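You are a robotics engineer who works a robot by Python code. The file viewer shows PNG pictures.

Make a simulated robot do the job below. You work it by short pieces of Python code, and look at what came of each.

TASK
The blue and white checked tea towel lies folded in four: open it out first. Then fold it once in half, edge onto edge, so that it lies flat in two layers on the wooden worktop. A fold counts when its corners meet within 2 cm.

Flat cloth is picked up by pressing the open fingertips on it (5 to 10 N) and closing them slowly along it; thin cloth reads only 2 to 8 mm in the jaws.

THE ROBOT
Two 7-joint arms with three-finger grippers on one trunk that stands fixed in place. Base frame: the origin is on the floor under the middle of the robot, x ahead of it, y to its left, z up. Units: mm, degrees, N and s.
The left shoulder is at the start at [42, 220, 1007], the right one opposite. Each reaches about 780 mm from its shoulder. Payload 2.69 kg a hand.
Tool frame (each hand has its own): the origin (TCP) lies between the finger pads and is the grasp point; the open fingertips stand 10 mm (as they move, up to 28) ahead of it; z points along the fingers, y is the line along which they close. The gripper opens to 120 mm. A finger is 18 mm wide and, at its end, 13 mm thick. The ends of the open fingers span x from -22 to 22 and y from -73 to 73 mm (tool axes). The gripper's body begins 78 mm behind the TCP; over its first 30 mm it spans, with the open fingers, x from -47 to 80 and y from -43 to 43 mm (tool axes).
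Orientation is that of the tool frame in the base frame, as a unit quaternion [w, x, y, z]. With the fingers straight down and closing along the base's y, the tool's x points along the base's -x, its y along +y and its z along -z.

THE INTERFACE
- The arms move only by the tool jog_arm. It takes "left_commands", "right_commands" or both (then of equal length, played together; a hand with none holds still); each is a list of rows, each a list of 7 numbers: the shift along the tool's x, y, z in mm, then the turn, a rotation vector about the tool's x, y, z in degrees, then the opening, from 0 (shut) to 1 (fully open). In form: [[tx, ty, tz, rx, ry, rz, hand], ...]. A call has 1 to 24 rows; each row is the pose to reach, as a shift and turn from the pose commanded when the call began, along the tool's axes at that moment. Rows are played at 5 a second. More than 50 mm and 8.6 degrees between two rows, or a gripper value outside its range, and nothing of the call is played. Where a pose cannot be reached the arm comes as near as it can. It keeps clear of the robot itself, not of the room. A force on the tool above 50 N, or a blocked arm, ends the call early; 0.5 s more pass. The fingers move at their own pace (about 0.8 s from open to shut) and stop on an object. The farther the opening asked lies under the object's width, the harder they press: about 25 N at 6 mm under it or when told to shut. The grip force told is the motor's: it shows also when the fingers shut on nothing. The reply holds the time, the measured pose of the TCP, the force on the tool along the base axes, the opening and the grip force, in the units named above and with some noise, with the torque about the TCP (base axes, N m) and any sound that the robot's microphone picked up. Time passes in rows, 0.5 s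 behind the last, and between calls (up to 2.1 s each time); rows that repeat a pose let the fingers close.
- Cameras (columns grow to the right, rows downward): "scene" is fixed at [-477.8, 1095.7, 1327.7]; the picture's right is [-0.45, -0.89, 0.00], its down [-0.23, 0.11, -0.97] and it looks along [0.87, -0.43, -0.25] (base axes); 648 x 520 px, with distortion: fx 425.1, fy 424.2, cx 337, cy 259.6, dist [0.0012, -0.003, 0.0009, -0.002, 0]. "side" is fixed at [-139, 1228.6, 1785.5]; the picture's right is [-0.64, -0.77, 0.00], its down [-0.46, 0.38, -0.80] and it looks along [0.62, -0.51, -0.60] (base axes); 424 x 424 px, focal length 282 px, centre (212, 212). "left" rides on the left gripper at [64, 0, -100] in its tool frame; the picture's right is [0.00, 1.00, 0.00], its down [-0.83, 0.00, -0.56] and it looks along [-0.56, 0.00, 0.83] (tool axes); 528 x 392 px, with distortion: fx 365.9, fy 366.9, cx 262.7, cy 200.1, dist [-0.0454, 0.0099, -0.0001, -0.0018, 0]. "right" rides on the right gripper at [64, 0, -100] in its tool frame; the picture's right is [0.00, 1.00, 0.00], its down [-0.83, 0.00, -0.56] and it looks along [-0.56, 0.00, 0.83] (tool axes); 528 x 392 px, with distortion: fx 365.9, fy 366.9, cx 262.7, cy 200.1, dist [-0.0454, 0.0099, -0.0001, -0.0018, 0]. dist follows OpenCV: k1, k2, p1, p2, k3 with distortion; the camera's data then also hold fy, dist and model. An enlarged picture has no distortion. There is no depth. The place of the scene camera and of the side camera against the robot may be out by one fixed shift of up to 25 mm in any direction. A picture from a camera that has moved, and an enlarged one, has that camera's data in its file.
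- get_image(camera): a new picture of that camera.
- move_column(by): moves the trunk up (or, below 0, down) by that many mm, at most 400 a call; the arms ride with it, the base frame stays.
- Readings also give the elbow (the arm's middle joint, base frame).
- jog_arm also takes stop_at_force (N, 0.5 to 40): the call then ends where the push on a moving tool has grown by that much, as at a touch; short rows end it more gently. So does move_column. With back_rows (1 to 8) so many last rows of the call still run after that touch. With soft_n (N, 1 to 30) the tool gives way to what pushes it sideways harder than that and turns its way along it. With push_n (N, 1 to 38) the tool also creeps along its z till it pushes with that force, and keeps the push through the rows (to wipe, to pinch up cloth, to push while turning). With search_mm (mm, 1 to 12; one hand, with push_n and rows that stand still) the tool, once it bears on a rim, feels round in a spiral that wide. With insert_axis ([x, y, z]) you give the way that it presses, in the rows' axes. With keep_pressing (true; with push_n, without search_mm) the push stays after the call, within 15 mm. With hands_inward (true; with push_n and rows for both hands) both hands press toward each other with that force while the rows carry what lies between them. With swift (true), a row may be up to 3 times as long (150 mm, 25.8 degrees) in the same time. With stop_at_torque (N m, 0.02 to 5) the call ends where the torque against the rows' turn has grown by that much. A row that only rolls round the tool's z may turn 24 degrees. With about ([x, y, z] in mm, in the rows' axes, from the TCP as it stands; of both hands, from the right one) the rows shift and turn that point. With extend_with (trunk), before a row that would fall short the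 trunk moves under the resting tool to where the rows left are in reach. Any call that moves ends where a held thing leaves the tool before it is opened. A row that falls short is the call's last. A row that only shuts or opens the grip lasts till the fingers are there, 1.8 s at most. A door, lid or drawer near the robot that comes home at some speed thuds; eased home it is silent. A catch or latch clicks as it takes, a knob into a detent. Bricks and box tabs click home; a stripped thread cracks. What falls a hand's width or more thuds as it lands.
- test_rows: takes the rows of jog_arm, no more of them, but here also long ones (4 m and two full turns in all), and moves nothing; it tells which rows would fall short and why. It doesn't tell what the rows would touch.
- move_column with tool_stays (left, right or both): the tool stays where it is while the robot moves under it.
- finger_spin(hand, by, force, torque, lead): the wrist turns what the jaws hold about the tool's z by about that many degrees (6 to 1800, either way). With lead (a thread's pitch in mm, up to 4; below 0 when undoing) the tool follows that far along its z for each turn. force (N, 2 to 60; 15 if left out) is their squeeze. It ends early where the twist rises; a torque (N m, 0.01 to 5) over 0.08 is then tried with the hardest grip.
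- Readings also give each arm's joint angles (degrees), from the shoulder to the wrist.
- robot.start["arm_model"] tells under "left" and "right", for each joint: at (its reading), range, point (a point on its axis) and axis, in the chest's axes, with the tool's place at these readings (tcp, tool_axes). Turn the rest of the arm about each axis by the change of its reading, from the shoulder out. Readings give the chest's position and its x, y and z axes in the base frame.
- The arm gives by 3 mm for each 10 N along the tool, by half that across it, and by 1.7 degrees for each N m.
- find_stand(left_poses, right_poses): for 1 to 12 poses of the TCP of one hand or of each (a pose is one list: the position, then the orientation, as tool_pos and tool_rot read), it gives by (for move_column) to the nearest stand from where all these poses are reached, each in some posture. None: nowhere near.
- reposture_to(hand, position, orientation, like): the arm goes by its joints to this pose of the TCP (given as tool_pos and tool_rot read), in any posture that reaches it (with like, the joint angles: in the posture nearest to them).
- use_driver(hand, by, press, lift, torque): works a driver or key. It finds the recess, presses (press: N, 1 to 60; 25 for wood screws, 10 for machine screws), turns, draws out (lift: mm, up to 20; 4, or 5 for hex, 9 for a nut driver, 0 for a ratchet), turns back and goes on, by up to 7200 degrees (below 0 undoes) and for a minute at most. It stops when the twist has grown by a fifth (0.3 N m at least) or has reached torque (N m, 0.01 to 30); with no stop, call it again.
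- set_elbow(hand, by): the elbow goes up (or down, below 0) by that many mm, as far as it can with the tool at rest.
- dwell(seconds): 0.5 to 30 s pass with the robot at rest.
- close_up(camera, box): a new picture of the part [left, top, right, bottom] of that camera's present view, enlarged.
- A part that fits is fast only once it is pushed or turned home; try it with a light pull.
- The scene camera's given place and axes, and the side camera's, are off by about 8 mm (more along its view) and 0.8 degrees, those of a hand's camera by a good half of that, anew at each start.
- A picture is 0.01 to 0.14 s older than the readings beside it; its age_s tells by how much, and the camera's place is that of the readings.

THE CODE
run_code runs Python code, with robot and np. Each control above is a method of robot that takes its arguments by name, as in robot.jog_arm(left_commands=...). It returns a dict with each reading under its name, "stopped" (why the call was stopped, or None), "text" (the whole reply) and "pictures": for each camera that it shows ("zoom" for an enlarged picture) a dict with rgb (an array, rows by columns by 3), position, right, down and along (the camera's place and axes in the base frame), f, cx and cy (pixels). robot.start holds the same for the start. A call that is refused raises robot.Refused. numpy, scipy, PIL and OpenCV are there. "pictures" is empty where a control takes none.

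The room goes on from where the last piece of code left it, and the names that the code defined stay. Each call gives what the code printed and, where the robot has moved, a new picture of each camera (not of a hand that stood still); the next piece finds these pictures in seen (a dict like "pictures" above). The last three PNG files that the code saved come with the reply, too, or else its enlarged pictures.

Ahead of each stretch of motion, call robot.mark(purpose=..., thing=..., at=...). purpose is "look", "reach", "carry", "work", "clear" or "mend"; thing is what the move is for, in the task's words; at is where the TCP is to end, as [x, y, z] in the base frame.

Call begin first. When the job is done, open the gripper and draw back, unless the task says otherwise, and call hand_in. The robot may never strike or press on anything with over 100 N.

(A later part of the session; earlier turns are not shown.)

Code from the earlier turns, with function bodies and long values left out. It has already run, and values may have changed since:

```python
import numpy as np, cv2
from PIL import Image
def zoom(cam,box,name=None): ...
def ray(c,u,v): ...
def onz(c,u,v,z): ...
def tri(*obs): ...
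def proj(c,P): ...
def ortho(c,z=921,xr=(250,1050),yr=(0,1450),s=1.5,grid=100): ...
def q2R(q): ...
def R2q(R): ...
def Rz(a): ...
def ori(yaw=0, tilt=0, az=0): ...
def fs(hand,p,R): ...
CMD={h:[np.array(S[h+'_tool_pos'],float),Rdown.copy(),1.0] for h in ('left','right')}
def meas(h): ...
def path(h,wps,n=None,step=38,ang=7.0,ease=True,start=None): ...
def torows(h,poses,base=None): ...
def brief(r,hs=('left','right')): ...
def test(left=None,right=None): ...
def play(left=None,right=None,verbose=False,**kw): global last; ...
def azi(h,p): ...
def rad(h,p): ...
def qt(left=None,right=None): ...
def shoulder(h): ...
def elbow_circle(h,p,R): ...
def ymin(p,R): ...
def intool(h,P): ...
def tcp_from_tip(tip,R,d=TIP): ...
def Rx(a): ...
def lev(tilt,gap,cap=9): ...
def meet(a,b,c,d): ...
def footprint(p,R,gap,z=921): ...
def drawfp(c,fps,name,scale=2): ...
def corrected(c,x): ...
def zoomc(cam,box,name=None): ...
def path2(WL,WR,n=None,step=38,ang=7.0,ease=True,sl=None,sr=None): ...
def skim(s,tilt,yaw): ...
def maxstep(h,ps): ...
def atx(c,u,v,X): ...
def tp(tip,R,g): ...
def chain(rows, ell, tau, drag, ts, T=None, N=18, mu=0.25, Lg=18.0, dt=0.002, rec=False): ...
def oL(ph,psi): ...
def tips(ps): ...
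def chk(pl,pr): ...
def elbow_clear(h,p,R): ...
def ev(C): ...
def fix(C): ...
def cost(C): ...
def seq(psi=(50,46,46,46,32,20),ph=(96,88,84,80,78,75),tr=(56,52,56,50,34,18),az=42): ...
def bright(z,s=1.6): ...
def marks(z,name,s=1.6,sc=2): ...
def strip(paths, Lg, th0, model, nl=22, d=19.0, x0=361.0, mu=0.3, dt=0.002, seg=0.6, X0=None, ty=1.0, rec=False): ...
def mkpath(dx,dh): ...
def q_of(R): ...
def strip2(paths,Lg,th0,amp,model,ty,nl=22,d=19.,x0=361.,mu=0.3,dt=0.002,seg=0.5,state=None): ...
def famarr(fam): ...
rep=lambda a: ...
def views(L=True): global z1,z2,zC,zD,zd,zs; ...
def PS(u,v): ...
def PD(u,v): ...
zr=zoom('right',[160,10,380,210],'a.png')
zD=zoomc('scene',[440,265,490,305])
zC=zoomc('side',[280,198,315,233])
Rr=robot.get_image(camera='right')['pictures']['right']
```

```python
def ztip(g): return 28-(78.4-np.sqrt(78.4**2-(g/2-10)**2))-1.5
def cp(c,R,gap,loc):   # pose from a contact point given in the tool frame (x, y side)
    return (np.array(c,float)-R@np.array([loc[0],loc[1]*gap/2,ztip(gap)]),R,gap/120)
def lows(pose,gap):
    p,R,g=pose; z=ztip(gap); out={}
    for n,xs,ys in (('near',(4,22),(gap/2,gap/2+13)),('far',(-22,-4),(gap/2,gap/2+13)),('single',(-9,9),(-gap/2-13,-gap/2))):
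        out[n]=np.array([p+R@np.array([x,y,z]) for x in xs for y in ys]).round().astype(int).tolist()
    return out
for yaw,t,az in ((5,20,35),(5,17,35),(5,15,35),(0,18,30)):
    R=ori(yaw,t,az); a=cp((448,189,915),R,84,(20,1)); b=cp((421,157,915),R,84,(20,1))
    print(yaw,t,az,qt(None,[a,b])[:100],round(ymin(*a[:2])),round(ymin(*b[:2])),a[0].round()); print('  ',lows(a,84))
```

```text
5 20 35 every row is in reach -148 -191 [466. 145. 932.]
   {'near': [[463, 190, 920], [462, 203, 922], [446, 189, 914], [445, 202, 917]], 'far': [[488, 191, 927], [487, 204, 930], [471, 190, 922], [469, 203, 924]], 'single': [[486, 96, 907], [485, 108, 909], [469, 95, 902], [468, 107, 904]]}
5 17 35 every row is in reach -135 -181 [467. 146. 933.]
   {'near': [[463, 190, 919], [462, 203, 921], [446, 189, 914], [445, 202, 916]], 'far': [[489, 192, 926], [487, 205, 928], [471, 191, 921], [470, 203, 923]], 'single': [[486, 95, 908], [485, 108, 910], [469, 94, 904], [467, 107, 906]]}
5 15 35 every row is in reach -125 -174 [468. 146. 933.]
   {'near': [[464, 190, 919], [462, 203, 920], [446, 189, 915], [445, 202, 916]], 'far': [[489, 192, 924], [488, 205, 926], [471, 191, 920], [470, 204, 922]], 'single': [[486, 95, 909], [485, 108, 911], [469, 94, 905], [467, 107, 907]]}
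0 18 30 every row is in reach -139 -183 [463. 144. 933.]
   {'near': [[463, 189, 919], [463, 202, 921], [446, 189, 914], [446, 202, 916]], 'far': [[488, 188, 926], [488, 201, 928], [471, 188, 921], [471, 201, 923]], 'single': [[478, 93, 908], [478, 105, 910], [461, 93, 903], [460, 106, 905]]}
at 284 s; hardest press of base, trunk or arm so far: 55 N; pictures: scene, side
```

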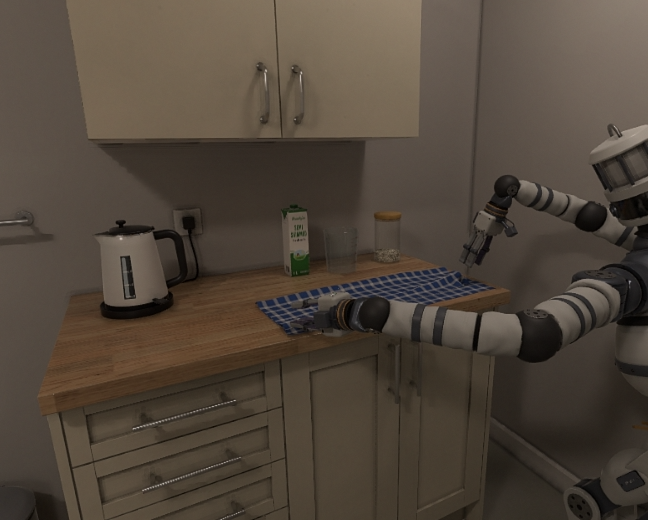

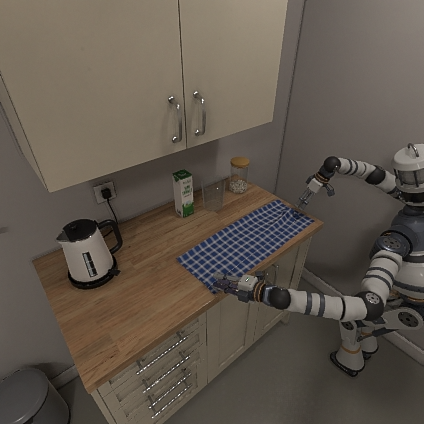

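```python
RS=ori(4,18,33)
a=cp((450,190,936),RS,84,(20,1))
pr=path('right',[(a[0]+[-4,4,14],RS,0.7),a],n=6)
print(qt(None,pr),maxstep('right',pr),min(ymin(p,R) for p,R,g in pr))
robot.mark(purpose='mend',thing='tea towel: smooth out the bunched corner',at=[float(v) for v in a[0]])
r=play(None,pr)
Rr=robot.get_image(camera='right')['pictures']['right']
im=cv2.resize(Rr['rgb'],None,fx=2,fy=2); L_=lows((*meas('right'),0),84)
for n in ('near','far'):
    q=np.array(L_[n],float)[[0,1,3,2]]; cv2.polylines(im,[(proj(Rr,q)*2).astype(np.int32)],True,(0,255,0),1)
    q[:,2]-=21; cv2.polylines(im,[(proj(Rr,q)*2).astype(np.int32)],True,(255,0,0),1)
Image.fromarray(im).save('a.png')
zD=zoomc('scene',[440,260,500,308]); zC=zoomc('side',[278,193,320,235])
Image.fromarray(np.hstack([cv2.resize(bright(zD),(972,780)),cv2.resize(bright(zC,1.3),(780,780))])).save('b.png')
```

```text
every row is in reach (np.float64(14.2), np.float64(1.7)) -132.07211414992005
t 286.0 stopped: None
  right [467.4, 145.6, 953.3] [0.136, -0.035, 0.987, 0.084] F [-0.4, 0.6, 0.8] gap 83.7 grip 0.0 
    J [130.5, -11.5, 100.2, 59.3, -90.0, -89.9, 68.2] elb [307.1, -135.4, 1093.7]
at 286 s; hardest press of base, trunk or arm so far: 55 N; pictures: scene, right, side, a.png, b.png
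```

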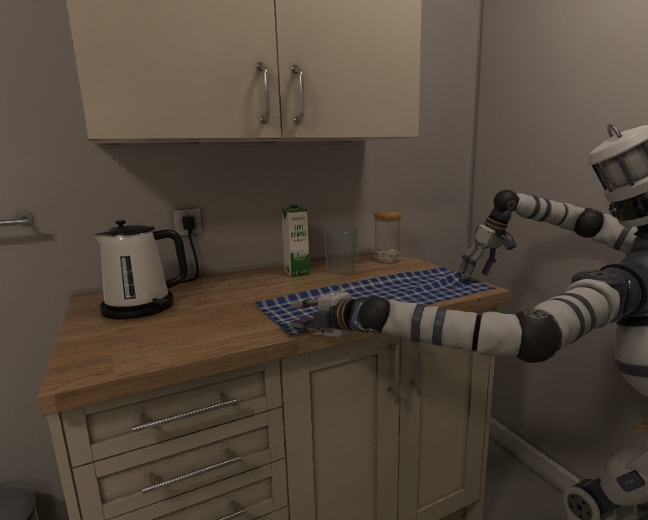

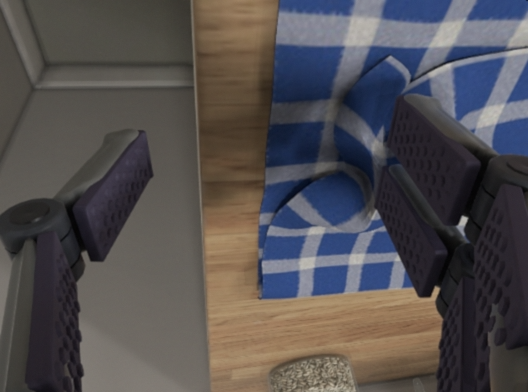

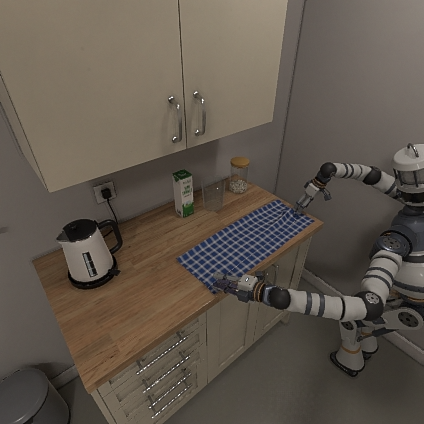

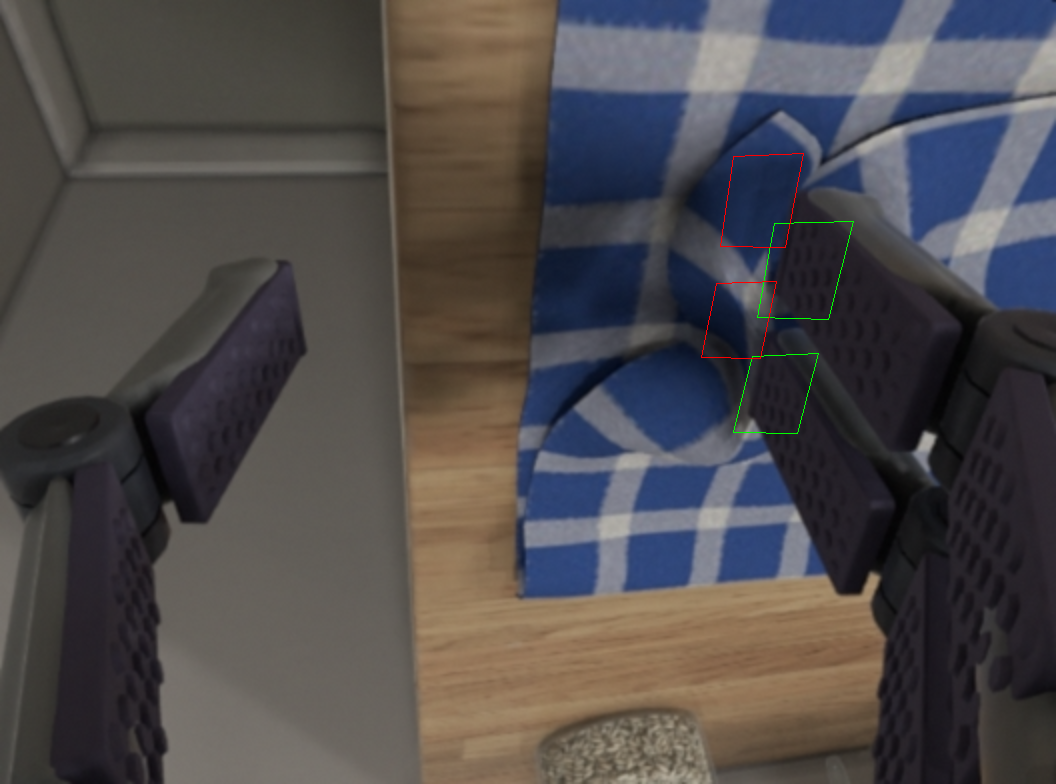

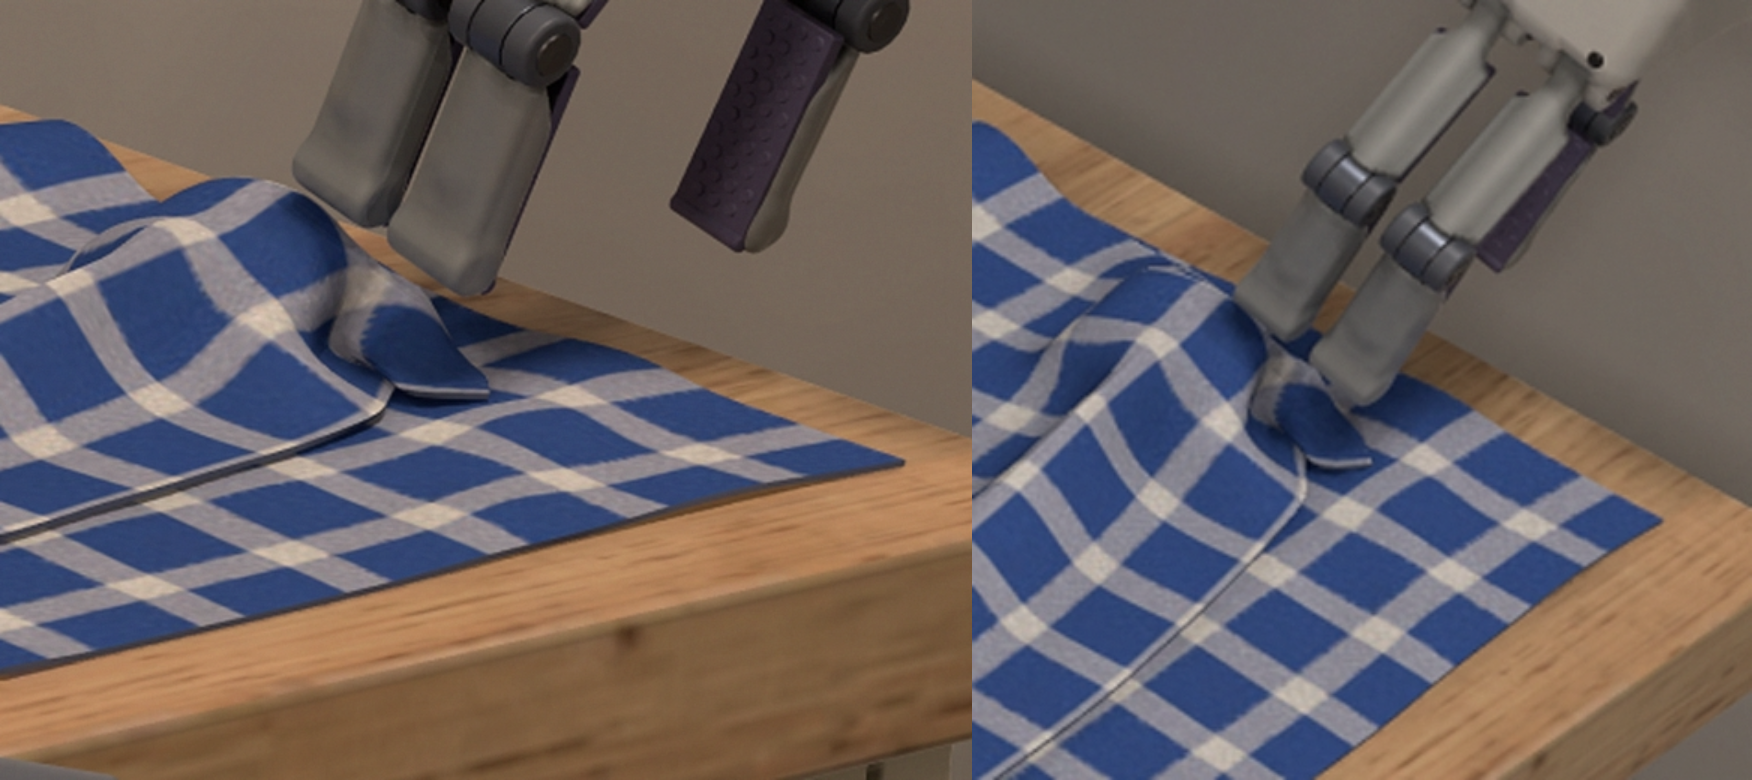

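```python
print('pad corner',tri((zD,*PS(497,286)),(zC,*PD(1388,392))),'outer near corner',tri((zD,*PS(462,290)),(zC,*PD(1352,403))))
print('leaf tip',tri((zD,*PS(489,396)),(zC,*PD(1370,463))),'leaf mid',tri((zD,*PS(420,345)),(zC,*PD(1312,418))))
print('single',tri((zD,*PS(742,250)),(zC,*PD(1497,270))))
print(lows((*meas('right'),0),84))
print(intool('right',tri((Rr,803/2,190/2),(zD,*PS(497,286)))[0]),tri((Rr,803/2,190/2),(zD,*PS(497,286))))
```

```text
pad corner (array([438.5, 189.3, 944.7]), [0.7, 0.7]) outer near corner (array([442.7, 196. , 943. ]), [1.1, 1.1])
leaf tip (array([437. , 191.9, 923.7]), [0.0, 0.0]) leaf mid (array([455.5, 192.5, 928.5]), [0.6, 0.6])
single (array([461.8, 104. , 932.4]), [0.2, 0.2])
{'near': [[465, 190, 940], [464, 203, 942], [448, 189, 935], [446, 202, 937]], 'far': [[490, 191, 947], [489, 204, 949], [473, 191, 942], [471, 203, 944]], 'single': [[486, 95, 929], [485, 108, 931], [469, 95, 924], [468, 107, 926]]}
[28.7 42.6 10.1] (array([438.6, 187.9, 942.5]), [2.1, 2.1])
at 286 s; hardest press of base, trunk or arm so far: 55 N; pictures: none, as the robot has not moved
```

```python
p0=CMD['right'][0].copy()
pr=[(p0+d,RS,0.7) for d in np.array([(5,.5,-3),(9,1,-8),(10,1,-13),(10,1,-17),(10,1,-21),(10,1,-25)],float)]
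print(qt(None,pr))
r=play(None,pr,stop_at_force=2.0)
p1=CMD['right'][0].copy(); print(p1-p0)
if r['stopped']:
    pr=[(p1+np.array([-26,-32,0.])*f,RS,0.7) for f in (0,0,0.06,0.18,0.32,0.46,0.56,0.6)]
    print(qt(None,pr))
    r=play(None,pr,push_n=3.5)
zD=zoomc('scene',[440,260,510,316]); zC=zoomc('side',[278,190,328,240])
Image.fromarray(np.hstack([cv2.resize(bright(zD),(972,780)),cv2.resize(bright(zC,1.3),(780,780))])).save('b.png')
```

```text
every row is in reach
t 287.8 stopped: stopped in row 6 (right hand): the force on the tool changed by as much as was asked; the commanded pose now lies on the row's line, as far along as the tool got
  right [476.3, 145.4, 935.9] [0.136, -0.035, 0.987, 0.084] F [0.4, -1.2, -0.4] gap 83.7 grip 0.1 
    J [129.1, -12.1, 98.3, 57.3, -90.2, -87.8, 66.5] elb [312.2, -132.0, 1080.9]
[  8.39943641  -0.86307179 -17.92248413]
every row is in reach
t 289.8 stopped: None
  right [463.1, 126.7, 930.3] [0.131, -0.033, 0.987, 0.088] F [1.2, 1.0, 5.0] gap 84.7 grip 1.7 
    J [128.5, -6.2, 97.9, 67.9, -89.5, -87.3, 71.6] elb [317.7, -161.4, 1080.8]
at 290 s; hardest press of base, trunk or arm so far: 55 N; pictures: scene, right, side, b.png
```

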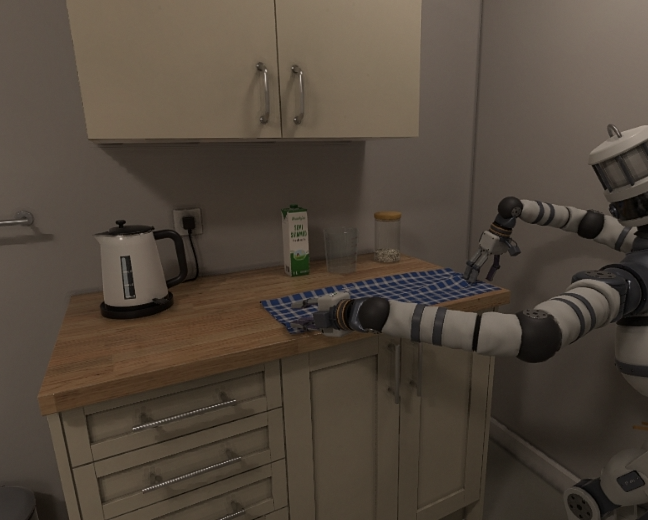

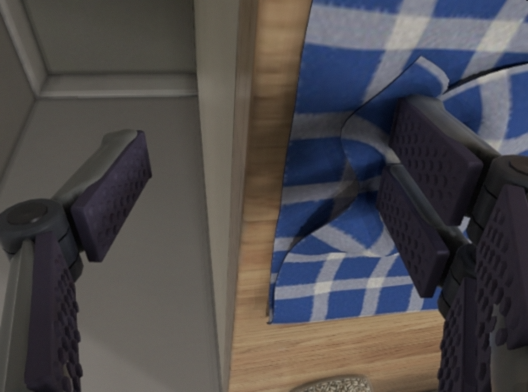

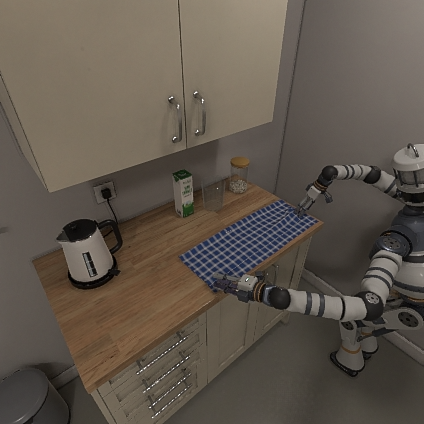

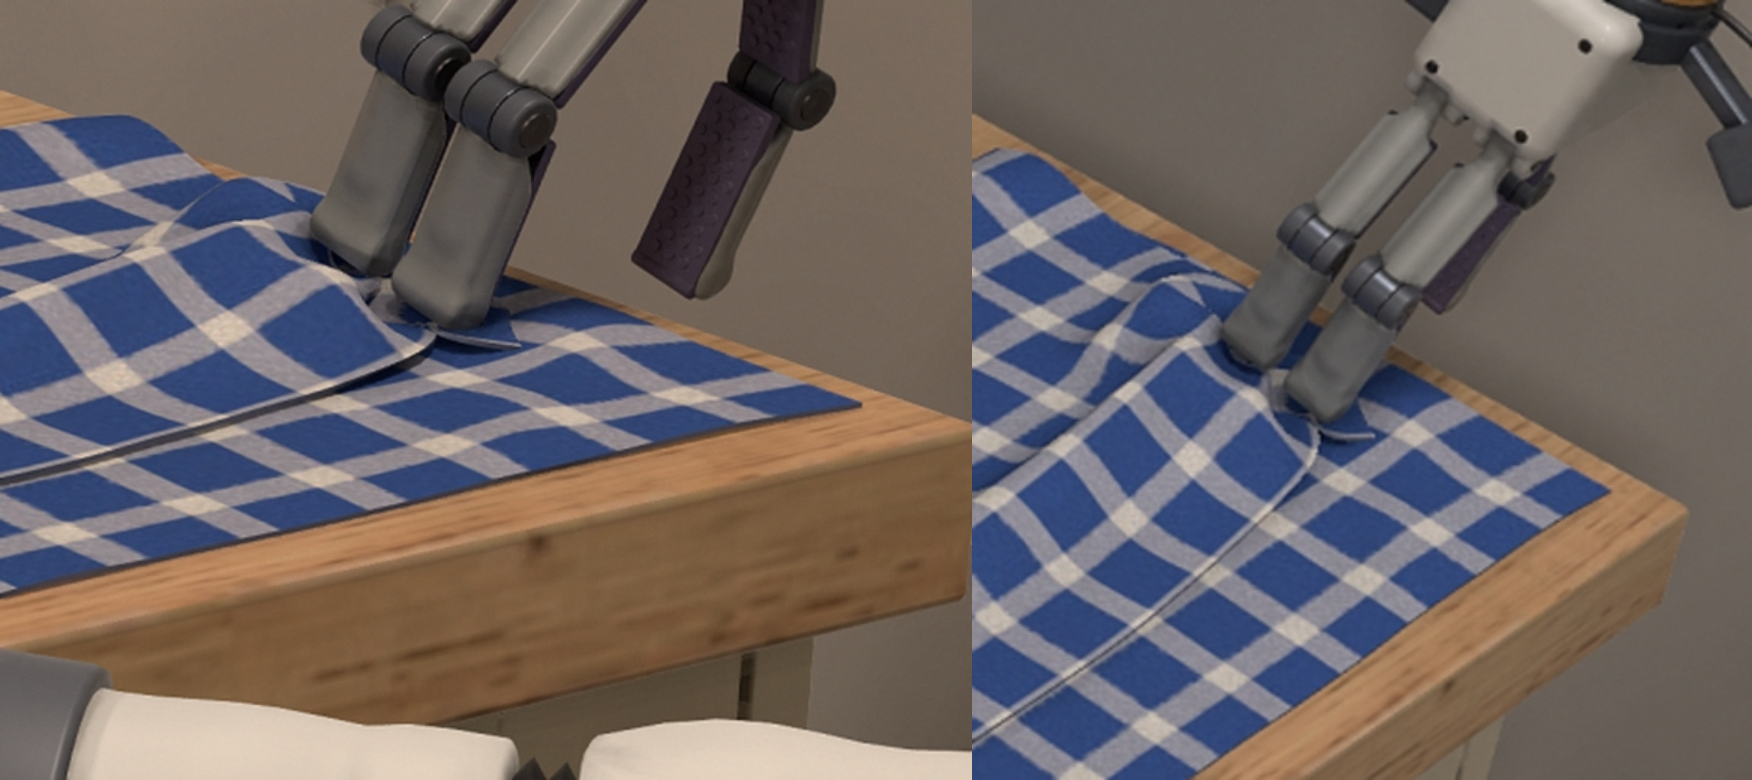

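```python
views()
Lc=robot.get_image(camera='left')['pictures']['left']
```

```text
at 290 s; hardest press of base, trunk or arm so far: 55 N; pictures: a.png, b.png, c.png
```

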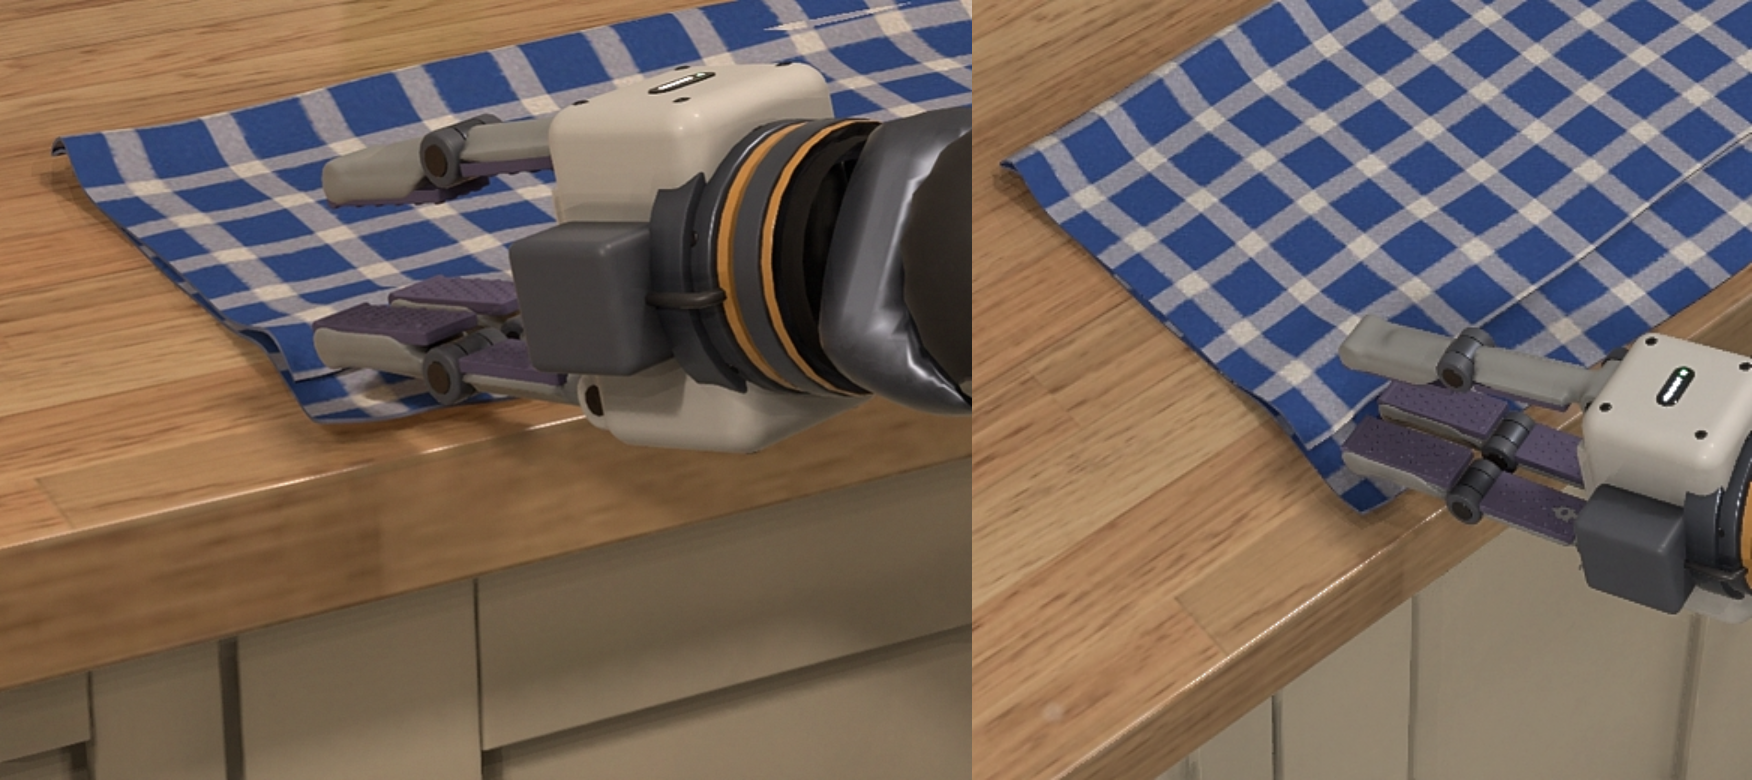

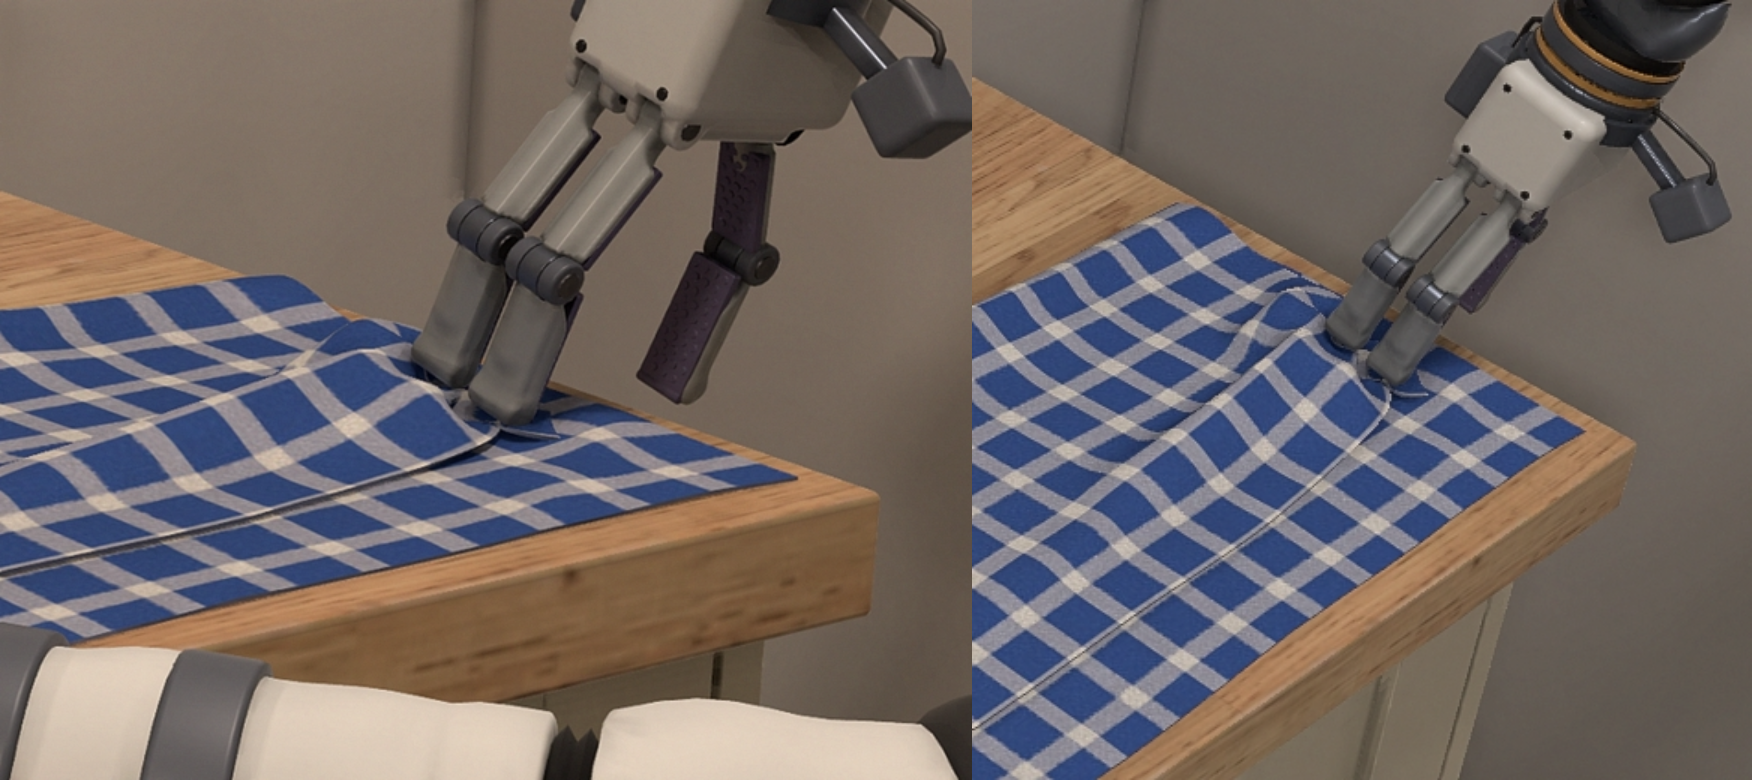

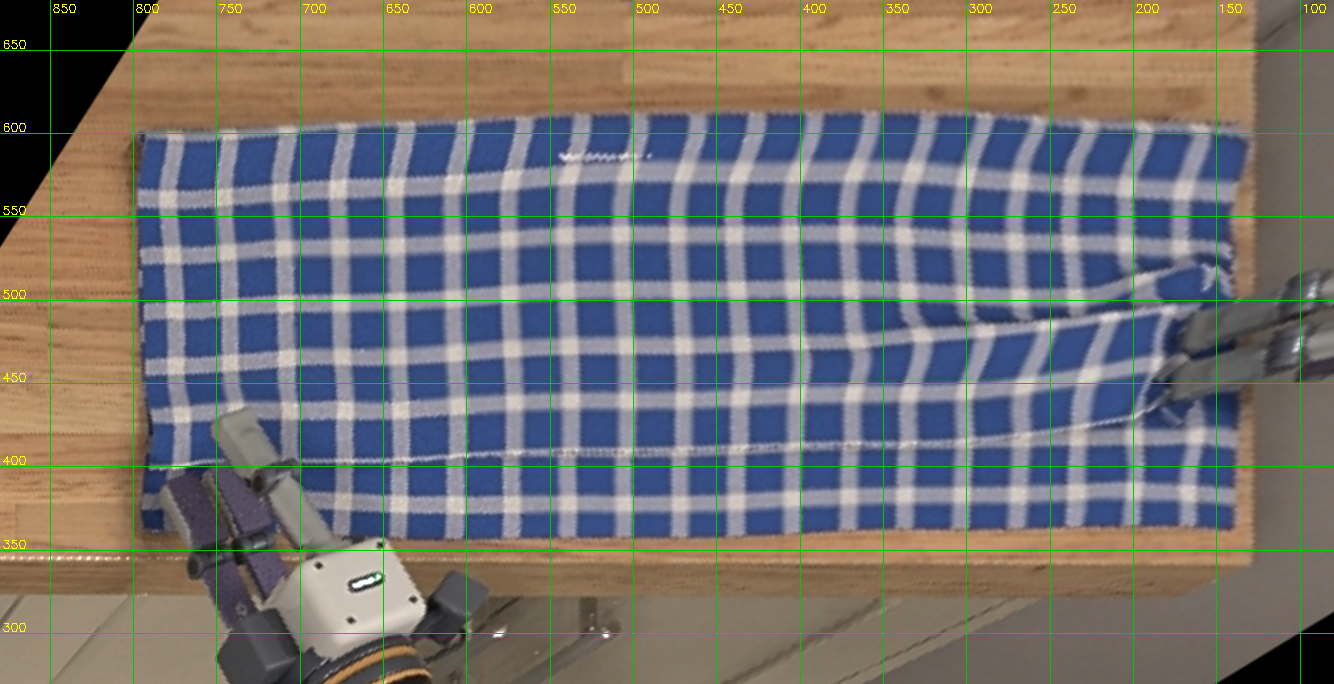

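```python
RL=oL(76,16)
def ltop(T,gap,R=RL): return (np.array(T,float)-R@np.array([0,-gap/2,ztip(gap)]),R,gap/120)
pl=[ltop((380,775,964),26.4),ltop((358,771,964),26.4),ltop((340,768,964),26.4),ltop((338,768,966),60),ltop((341,768,962),80),ltop((344,769,950),80),ltop((350,770,940),80),ltop((364,773,934),80),ltop((378,775,931),80),ltop((384,776,930),80)]
for p,R,g in pl:
    q=np.array([p+R@np.array([x,y,ztip(g*120)]) for x in (-22,22) for y in (g*60,g*60+13)]); print(p.round(),'lower tips x',q[:,0].max().round(),'z',q[:,2].min().round(),q[:,2].max().round(),'elbow',round(elbow_clear('left',p,R)))
print(qt(pl,None),maxstep('left',pl))
```

```text
[352. 767. 958.] lower tips x 380.0 z 926.0 938.0 elbow 139
[330. 763. 958.] lower tips x 358.0 z 926.0 938.0 elbow 142
[312. 760. 958.] lower tips x 340.0 z 926.0 938.0 elbow 145
[309. 760. 943.] lower tips x 330.0 z 895.0 908.0 elbow 144
[313. 760. 928.] lower tips x 328.0 z 872.0 884.0 elbow 141
[316. 761. 916.] lower tips x 331.0 z 860.0 872.0 elbow 139
[322. 762. 906.] lower tips x 337.0 z 850.0 862.0 elbow 138
[336. 765. 900.] lower tips x 351.0 z 844.0 856.0 elbow 136
[350. 767. 897.] lower tips x 365.0 z 841.0 853.0 elbow 134
[356. 768. 896.] lower tips x 371.0 z 840.0 852.0 elbow 133
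every row is in reach (np.float64(22.4), np.float64(2.0))
at 290 s; hardest press of base, trunk or arm so far: 55 N; pictures: scene, side
```

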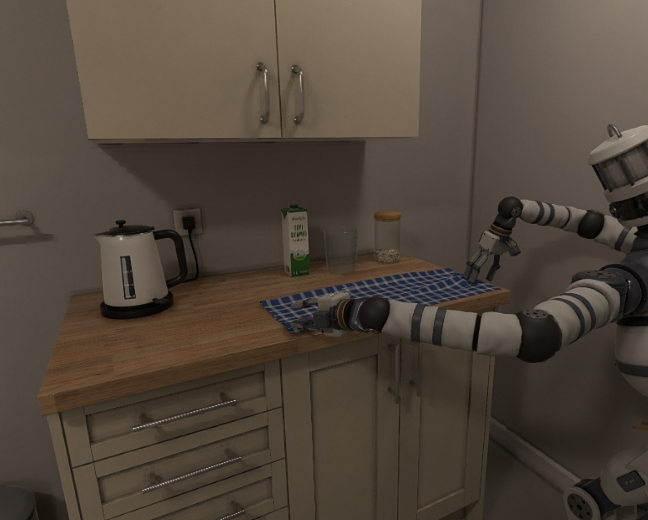

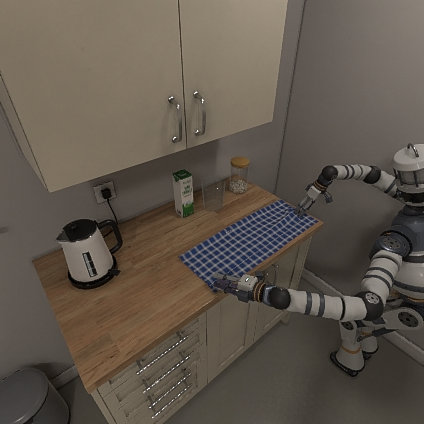

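```python
pl=[ltop((380,775,964),26.4),ltop((358,771,964),26.4),ltop((338,768,964),26.4),ltop((334,768,967),66),ltop((336,768,964),80),ltop((338,768,954),80),ltop((340,769,944),80),ltop((350,770,937),80),ltop((364,773,933),80),ltop((378,775,931),80),ltop((384,776,930),80)]
assert 'every' in qt(pl,None)
robot.mark(purpose='reach',thing="tea towel: hem's left corner",at=[float(v) for v in pl[-1][0]])
r=play(pl,None); brief(r,('right',))
z1=zoomc('scene',[270,305,340,365]); z2=zoomc('side',[197,268,247,318])
Image.fromarray(np.hstack([cv2.resize(bright(z1),(972,780)),cv2.resize(bright(z2,1.3),(780,780))])).save('a.png')
```

```text
t 292.5 stopped: None
  left [352.5, 764.9, 899.8] [-0.492, 0.631, -0.474, 0.368] F [0.0, 0.9, 0.3] gap 79.5 grip 0.1 
    J [131.3, 111.2, 72.6, 66.9, -30.7, -28.8, 20.6] elb [-29.1, 499.8, 968.2]
t 292.5 stopped: None
  right [462.9, 126.5, 930.4] [0.13, -0.034, 0.987, 0.088] F [0.4, 0.9, 5.7] gap 84.7 grip 1.6 
    J [128.5, -6.3, 97.9, 67.8, -89.4, -87.4, 71.5] elb [317.7, -161.4, 1080.8]
at 293 s; hardest press of base, trunk or arm so far: 55 N; pictures: scene, left, side, a.png
```

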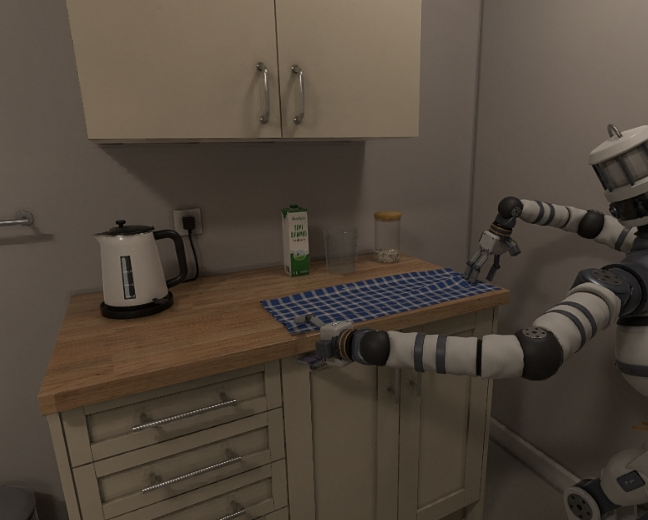

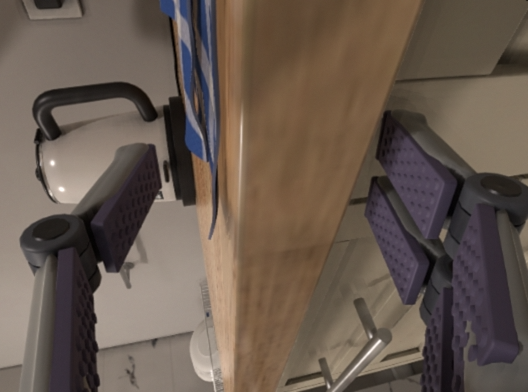

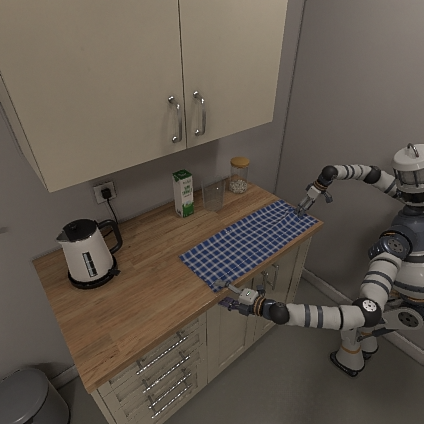

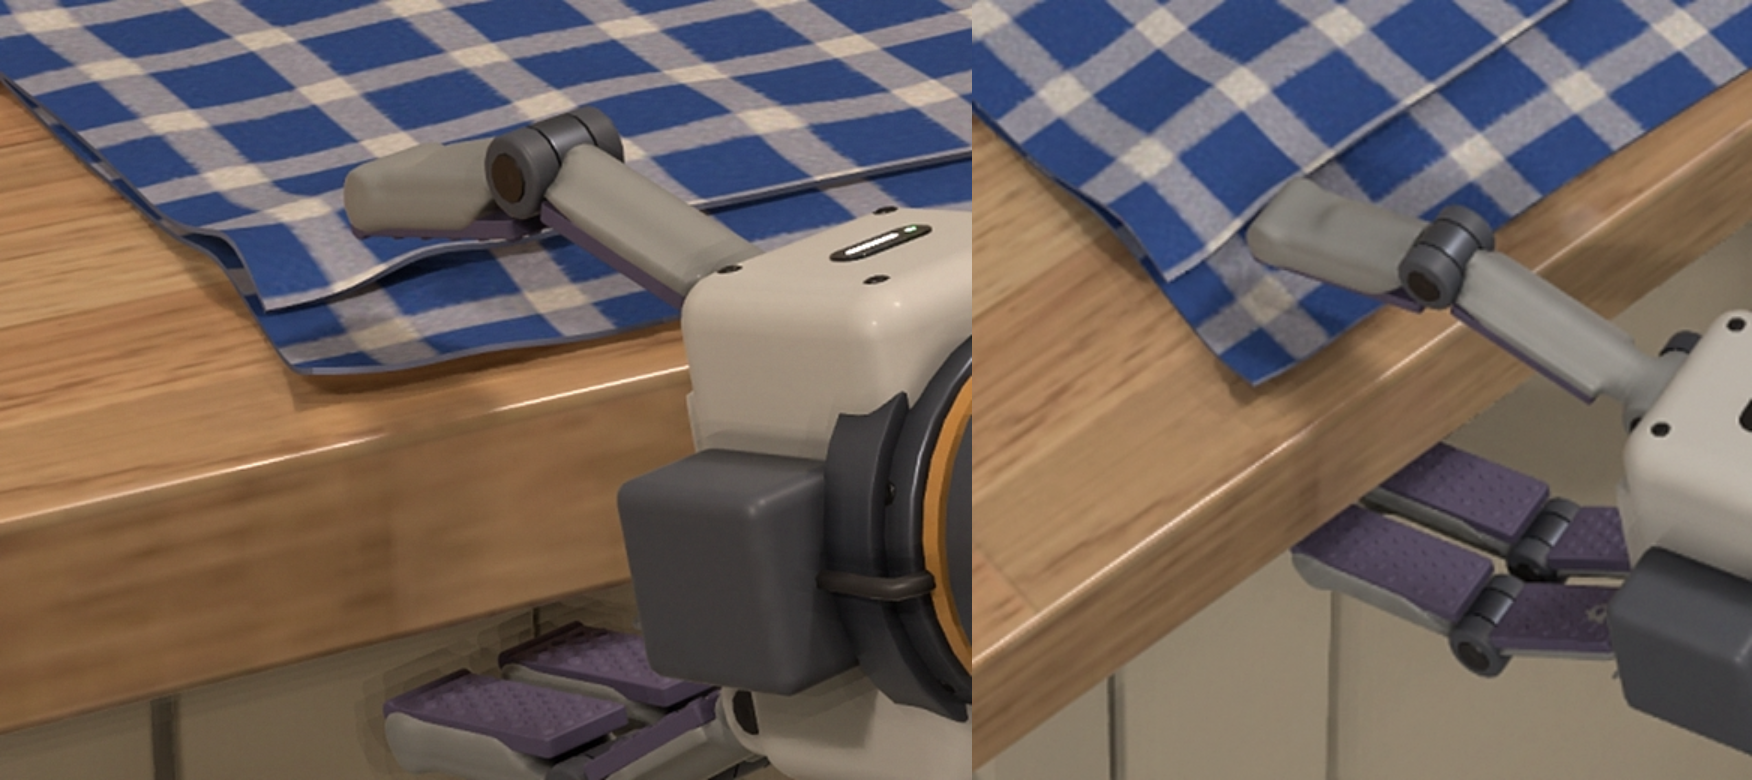

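```python
print('pad front-left',tri((z1,*PS(354,234)),(z2,*PD(1258,264))),'hem corner',tri((z1,*PS(297,370)),(z2,*PD(1255,384))),'top corner',tri((z1,*PS(266,305)),(z2,*PD(1168,280))))
print('edge highlight',onz(z1,*PS(300,452),920).round(1),onz(z2,*PD(1400,358),920).round(1))
p,R=meas('left'); print((p+R@np.array([-9,-40,ztip(80)])).round(1), CMD['left'][0])
p0=CMD['left'][0].copy()
pl=[(p0+d,RL,80/120) for d in np.array([(0,0,-4),(1,0,-9),(1,0,-12),(1,0,-13)],float)]
robot.mark(purpose='mend',thing='tea towel: hold its left end down while the pleat is stroked out',at=[float(v) for v in p0+[1,0,-17]])
r=play(pl,None,push_n=7,insert_axis=[float(v) for v in RL.T@np.array([0,0,-1.])],keep_pressing=True,verbose=True)
```

```text
pad front-left (array([375.3, 781.1, 943. ]), [0.3, 0.3]) hem corner (array([358.1, 797.7, 928.3]), [1.0, 1.0]) top corner (array([397.8, 790.2, 922.9]), [0.4, 0.4])
edge highlight [343.3 804.2 920. ] [346.9 761.4 920. ]
[378.5 781.8 933.6] [355.54656214 767.84110799 896.15558748]
time_s: 293.7
left_tool_pos: [352.5, 765.2, 877.9]
left_tool_rot: [-0.494, 0.63, -0.471, 0.369]
left_contact_force: [0.4, 0.8, 2.9]
left_still pressing with: 7
left_torque: [-0.01, -0.09, 0.02]
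left_finger_gap: 80.2
left_grip_force: 1.5
left_joint angles: [137.0, 111.4, 65.7, 65.7, -27.3, -28.1, 15.5]
left_elbow: [-28.6, 501.5, 957.3]
right_tool_pos: [462.9, 126.4, 930.4]
right_tool_rot: [0.131, -0.034, 0.987, 0.088]
right_contact_force: [0.1, 2.3, 4.7]
right_torque: [0.26, 0.06, -0.04]
right_finger_gap: 84.7
right_grip_force: 1.5
right_joint angles: [128.5, -6.3, 97.8, 67.8, -89.4, -87.4, 71.5]
right_elbow: [317.7, -161.4, 1080.8]
left joints allow a turn about the tool's z of: [200.0, -200.0]
trunk travel left (down, up): [-370.0, 68.0]
chest position: [24.7, -0.0, 1009.7]
chest axes: [[0.921, 0.0001, -0.3895], [0.0, 1.0, 0.0002], [0.3895, -0.0002, 0.921]]
hardest press of base, trunk or arm so far: 55 N
stops so far: 1
at 294 s; hardest press of base, trunk or arm so far: 55 N; pictures: scene, left, side
```

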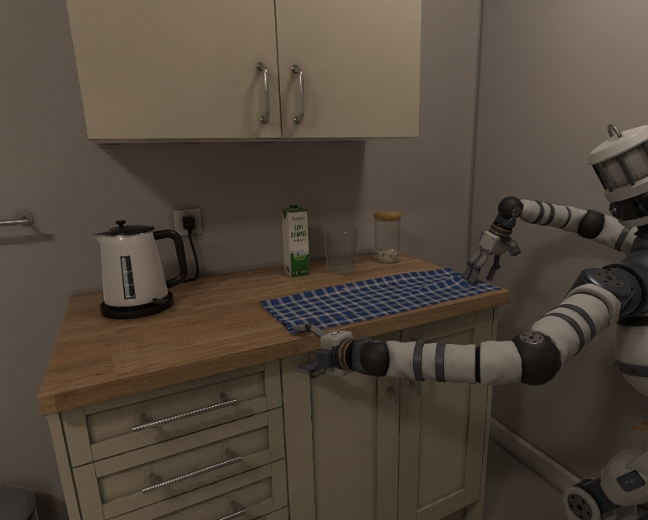

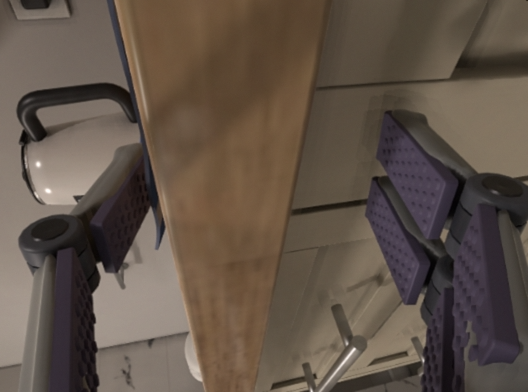

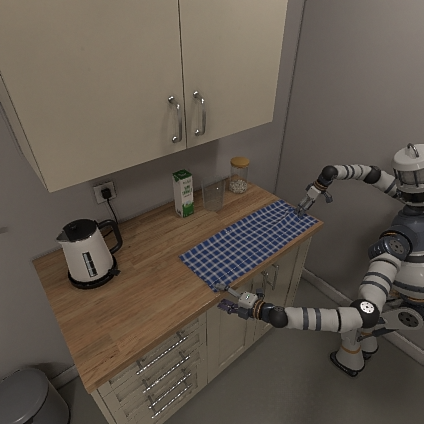

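```python
p1=meas('right')[0].copy(); CMD['right']=[p1.copy(),RS,0.7]
pr=[(p1+np.array([-8,-26,0.])*f,RS,0.7) for f in (0,0.08,0.22,0.38,0.54,0.7,0.86,1.0)]
print(qt(None,pr),round(ymin(*pr[-1][:2])))
robot.mark(purpose='mend',thing='tea towel: stroke the pleat out of its corner',at=[float(v) for v in pr[-1][0]])
r=play(None,pr,push_n=3); brief(r,('left',))
zD=zoomc('scene',[440,260,520,324]); zC=zoomc('side',[278,190,333,245])
Image.fromarray(np.hstack([cv2.resize(bright(zD),(972,780)),cv2.resize(bright(zC,1.3),(780,780))])).save('b.png')
z1=zoomc('scene',[270,305,340,365]); z2=zoomc('side',[197,268,247,318])
Image.fromarray(np.hstack([cv2.resize(bright(z1),(972,780)),cv2.resize(bright(z2,1.3),(780,780))])).save('a.png')
```

```text
every row is in reach -192
t 295.7 stopped: None
  right [456.1, 103.7, 930.5] [0.133, -0.032, 0.986, 0.091] F [0.6, 2.5, 6.5] gap 85.3 grip 3.6 
    J [128.6, -0.2, 97.5, 76.8, -88.8, -86.9, 74.7] elb [324.0, -190.5, 1085.3]
t 295.7 stopped: None
  left [354.3, 765.2, 877.2] [-0.495, 0.628, -0.473, 0.37] F [-0.5, -1.2, 7.4] gap 81.2 grip 3.9 
    J [137.4, 111.4, 65.3, 65.7, -27.0, -28.0, 15.1] elb [-28.6, 501.5, 957.3]
at 296 s; hardest press of base, trunk or arm so far: 55 N; pictures: scene, right, side, b.png, a.png
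```

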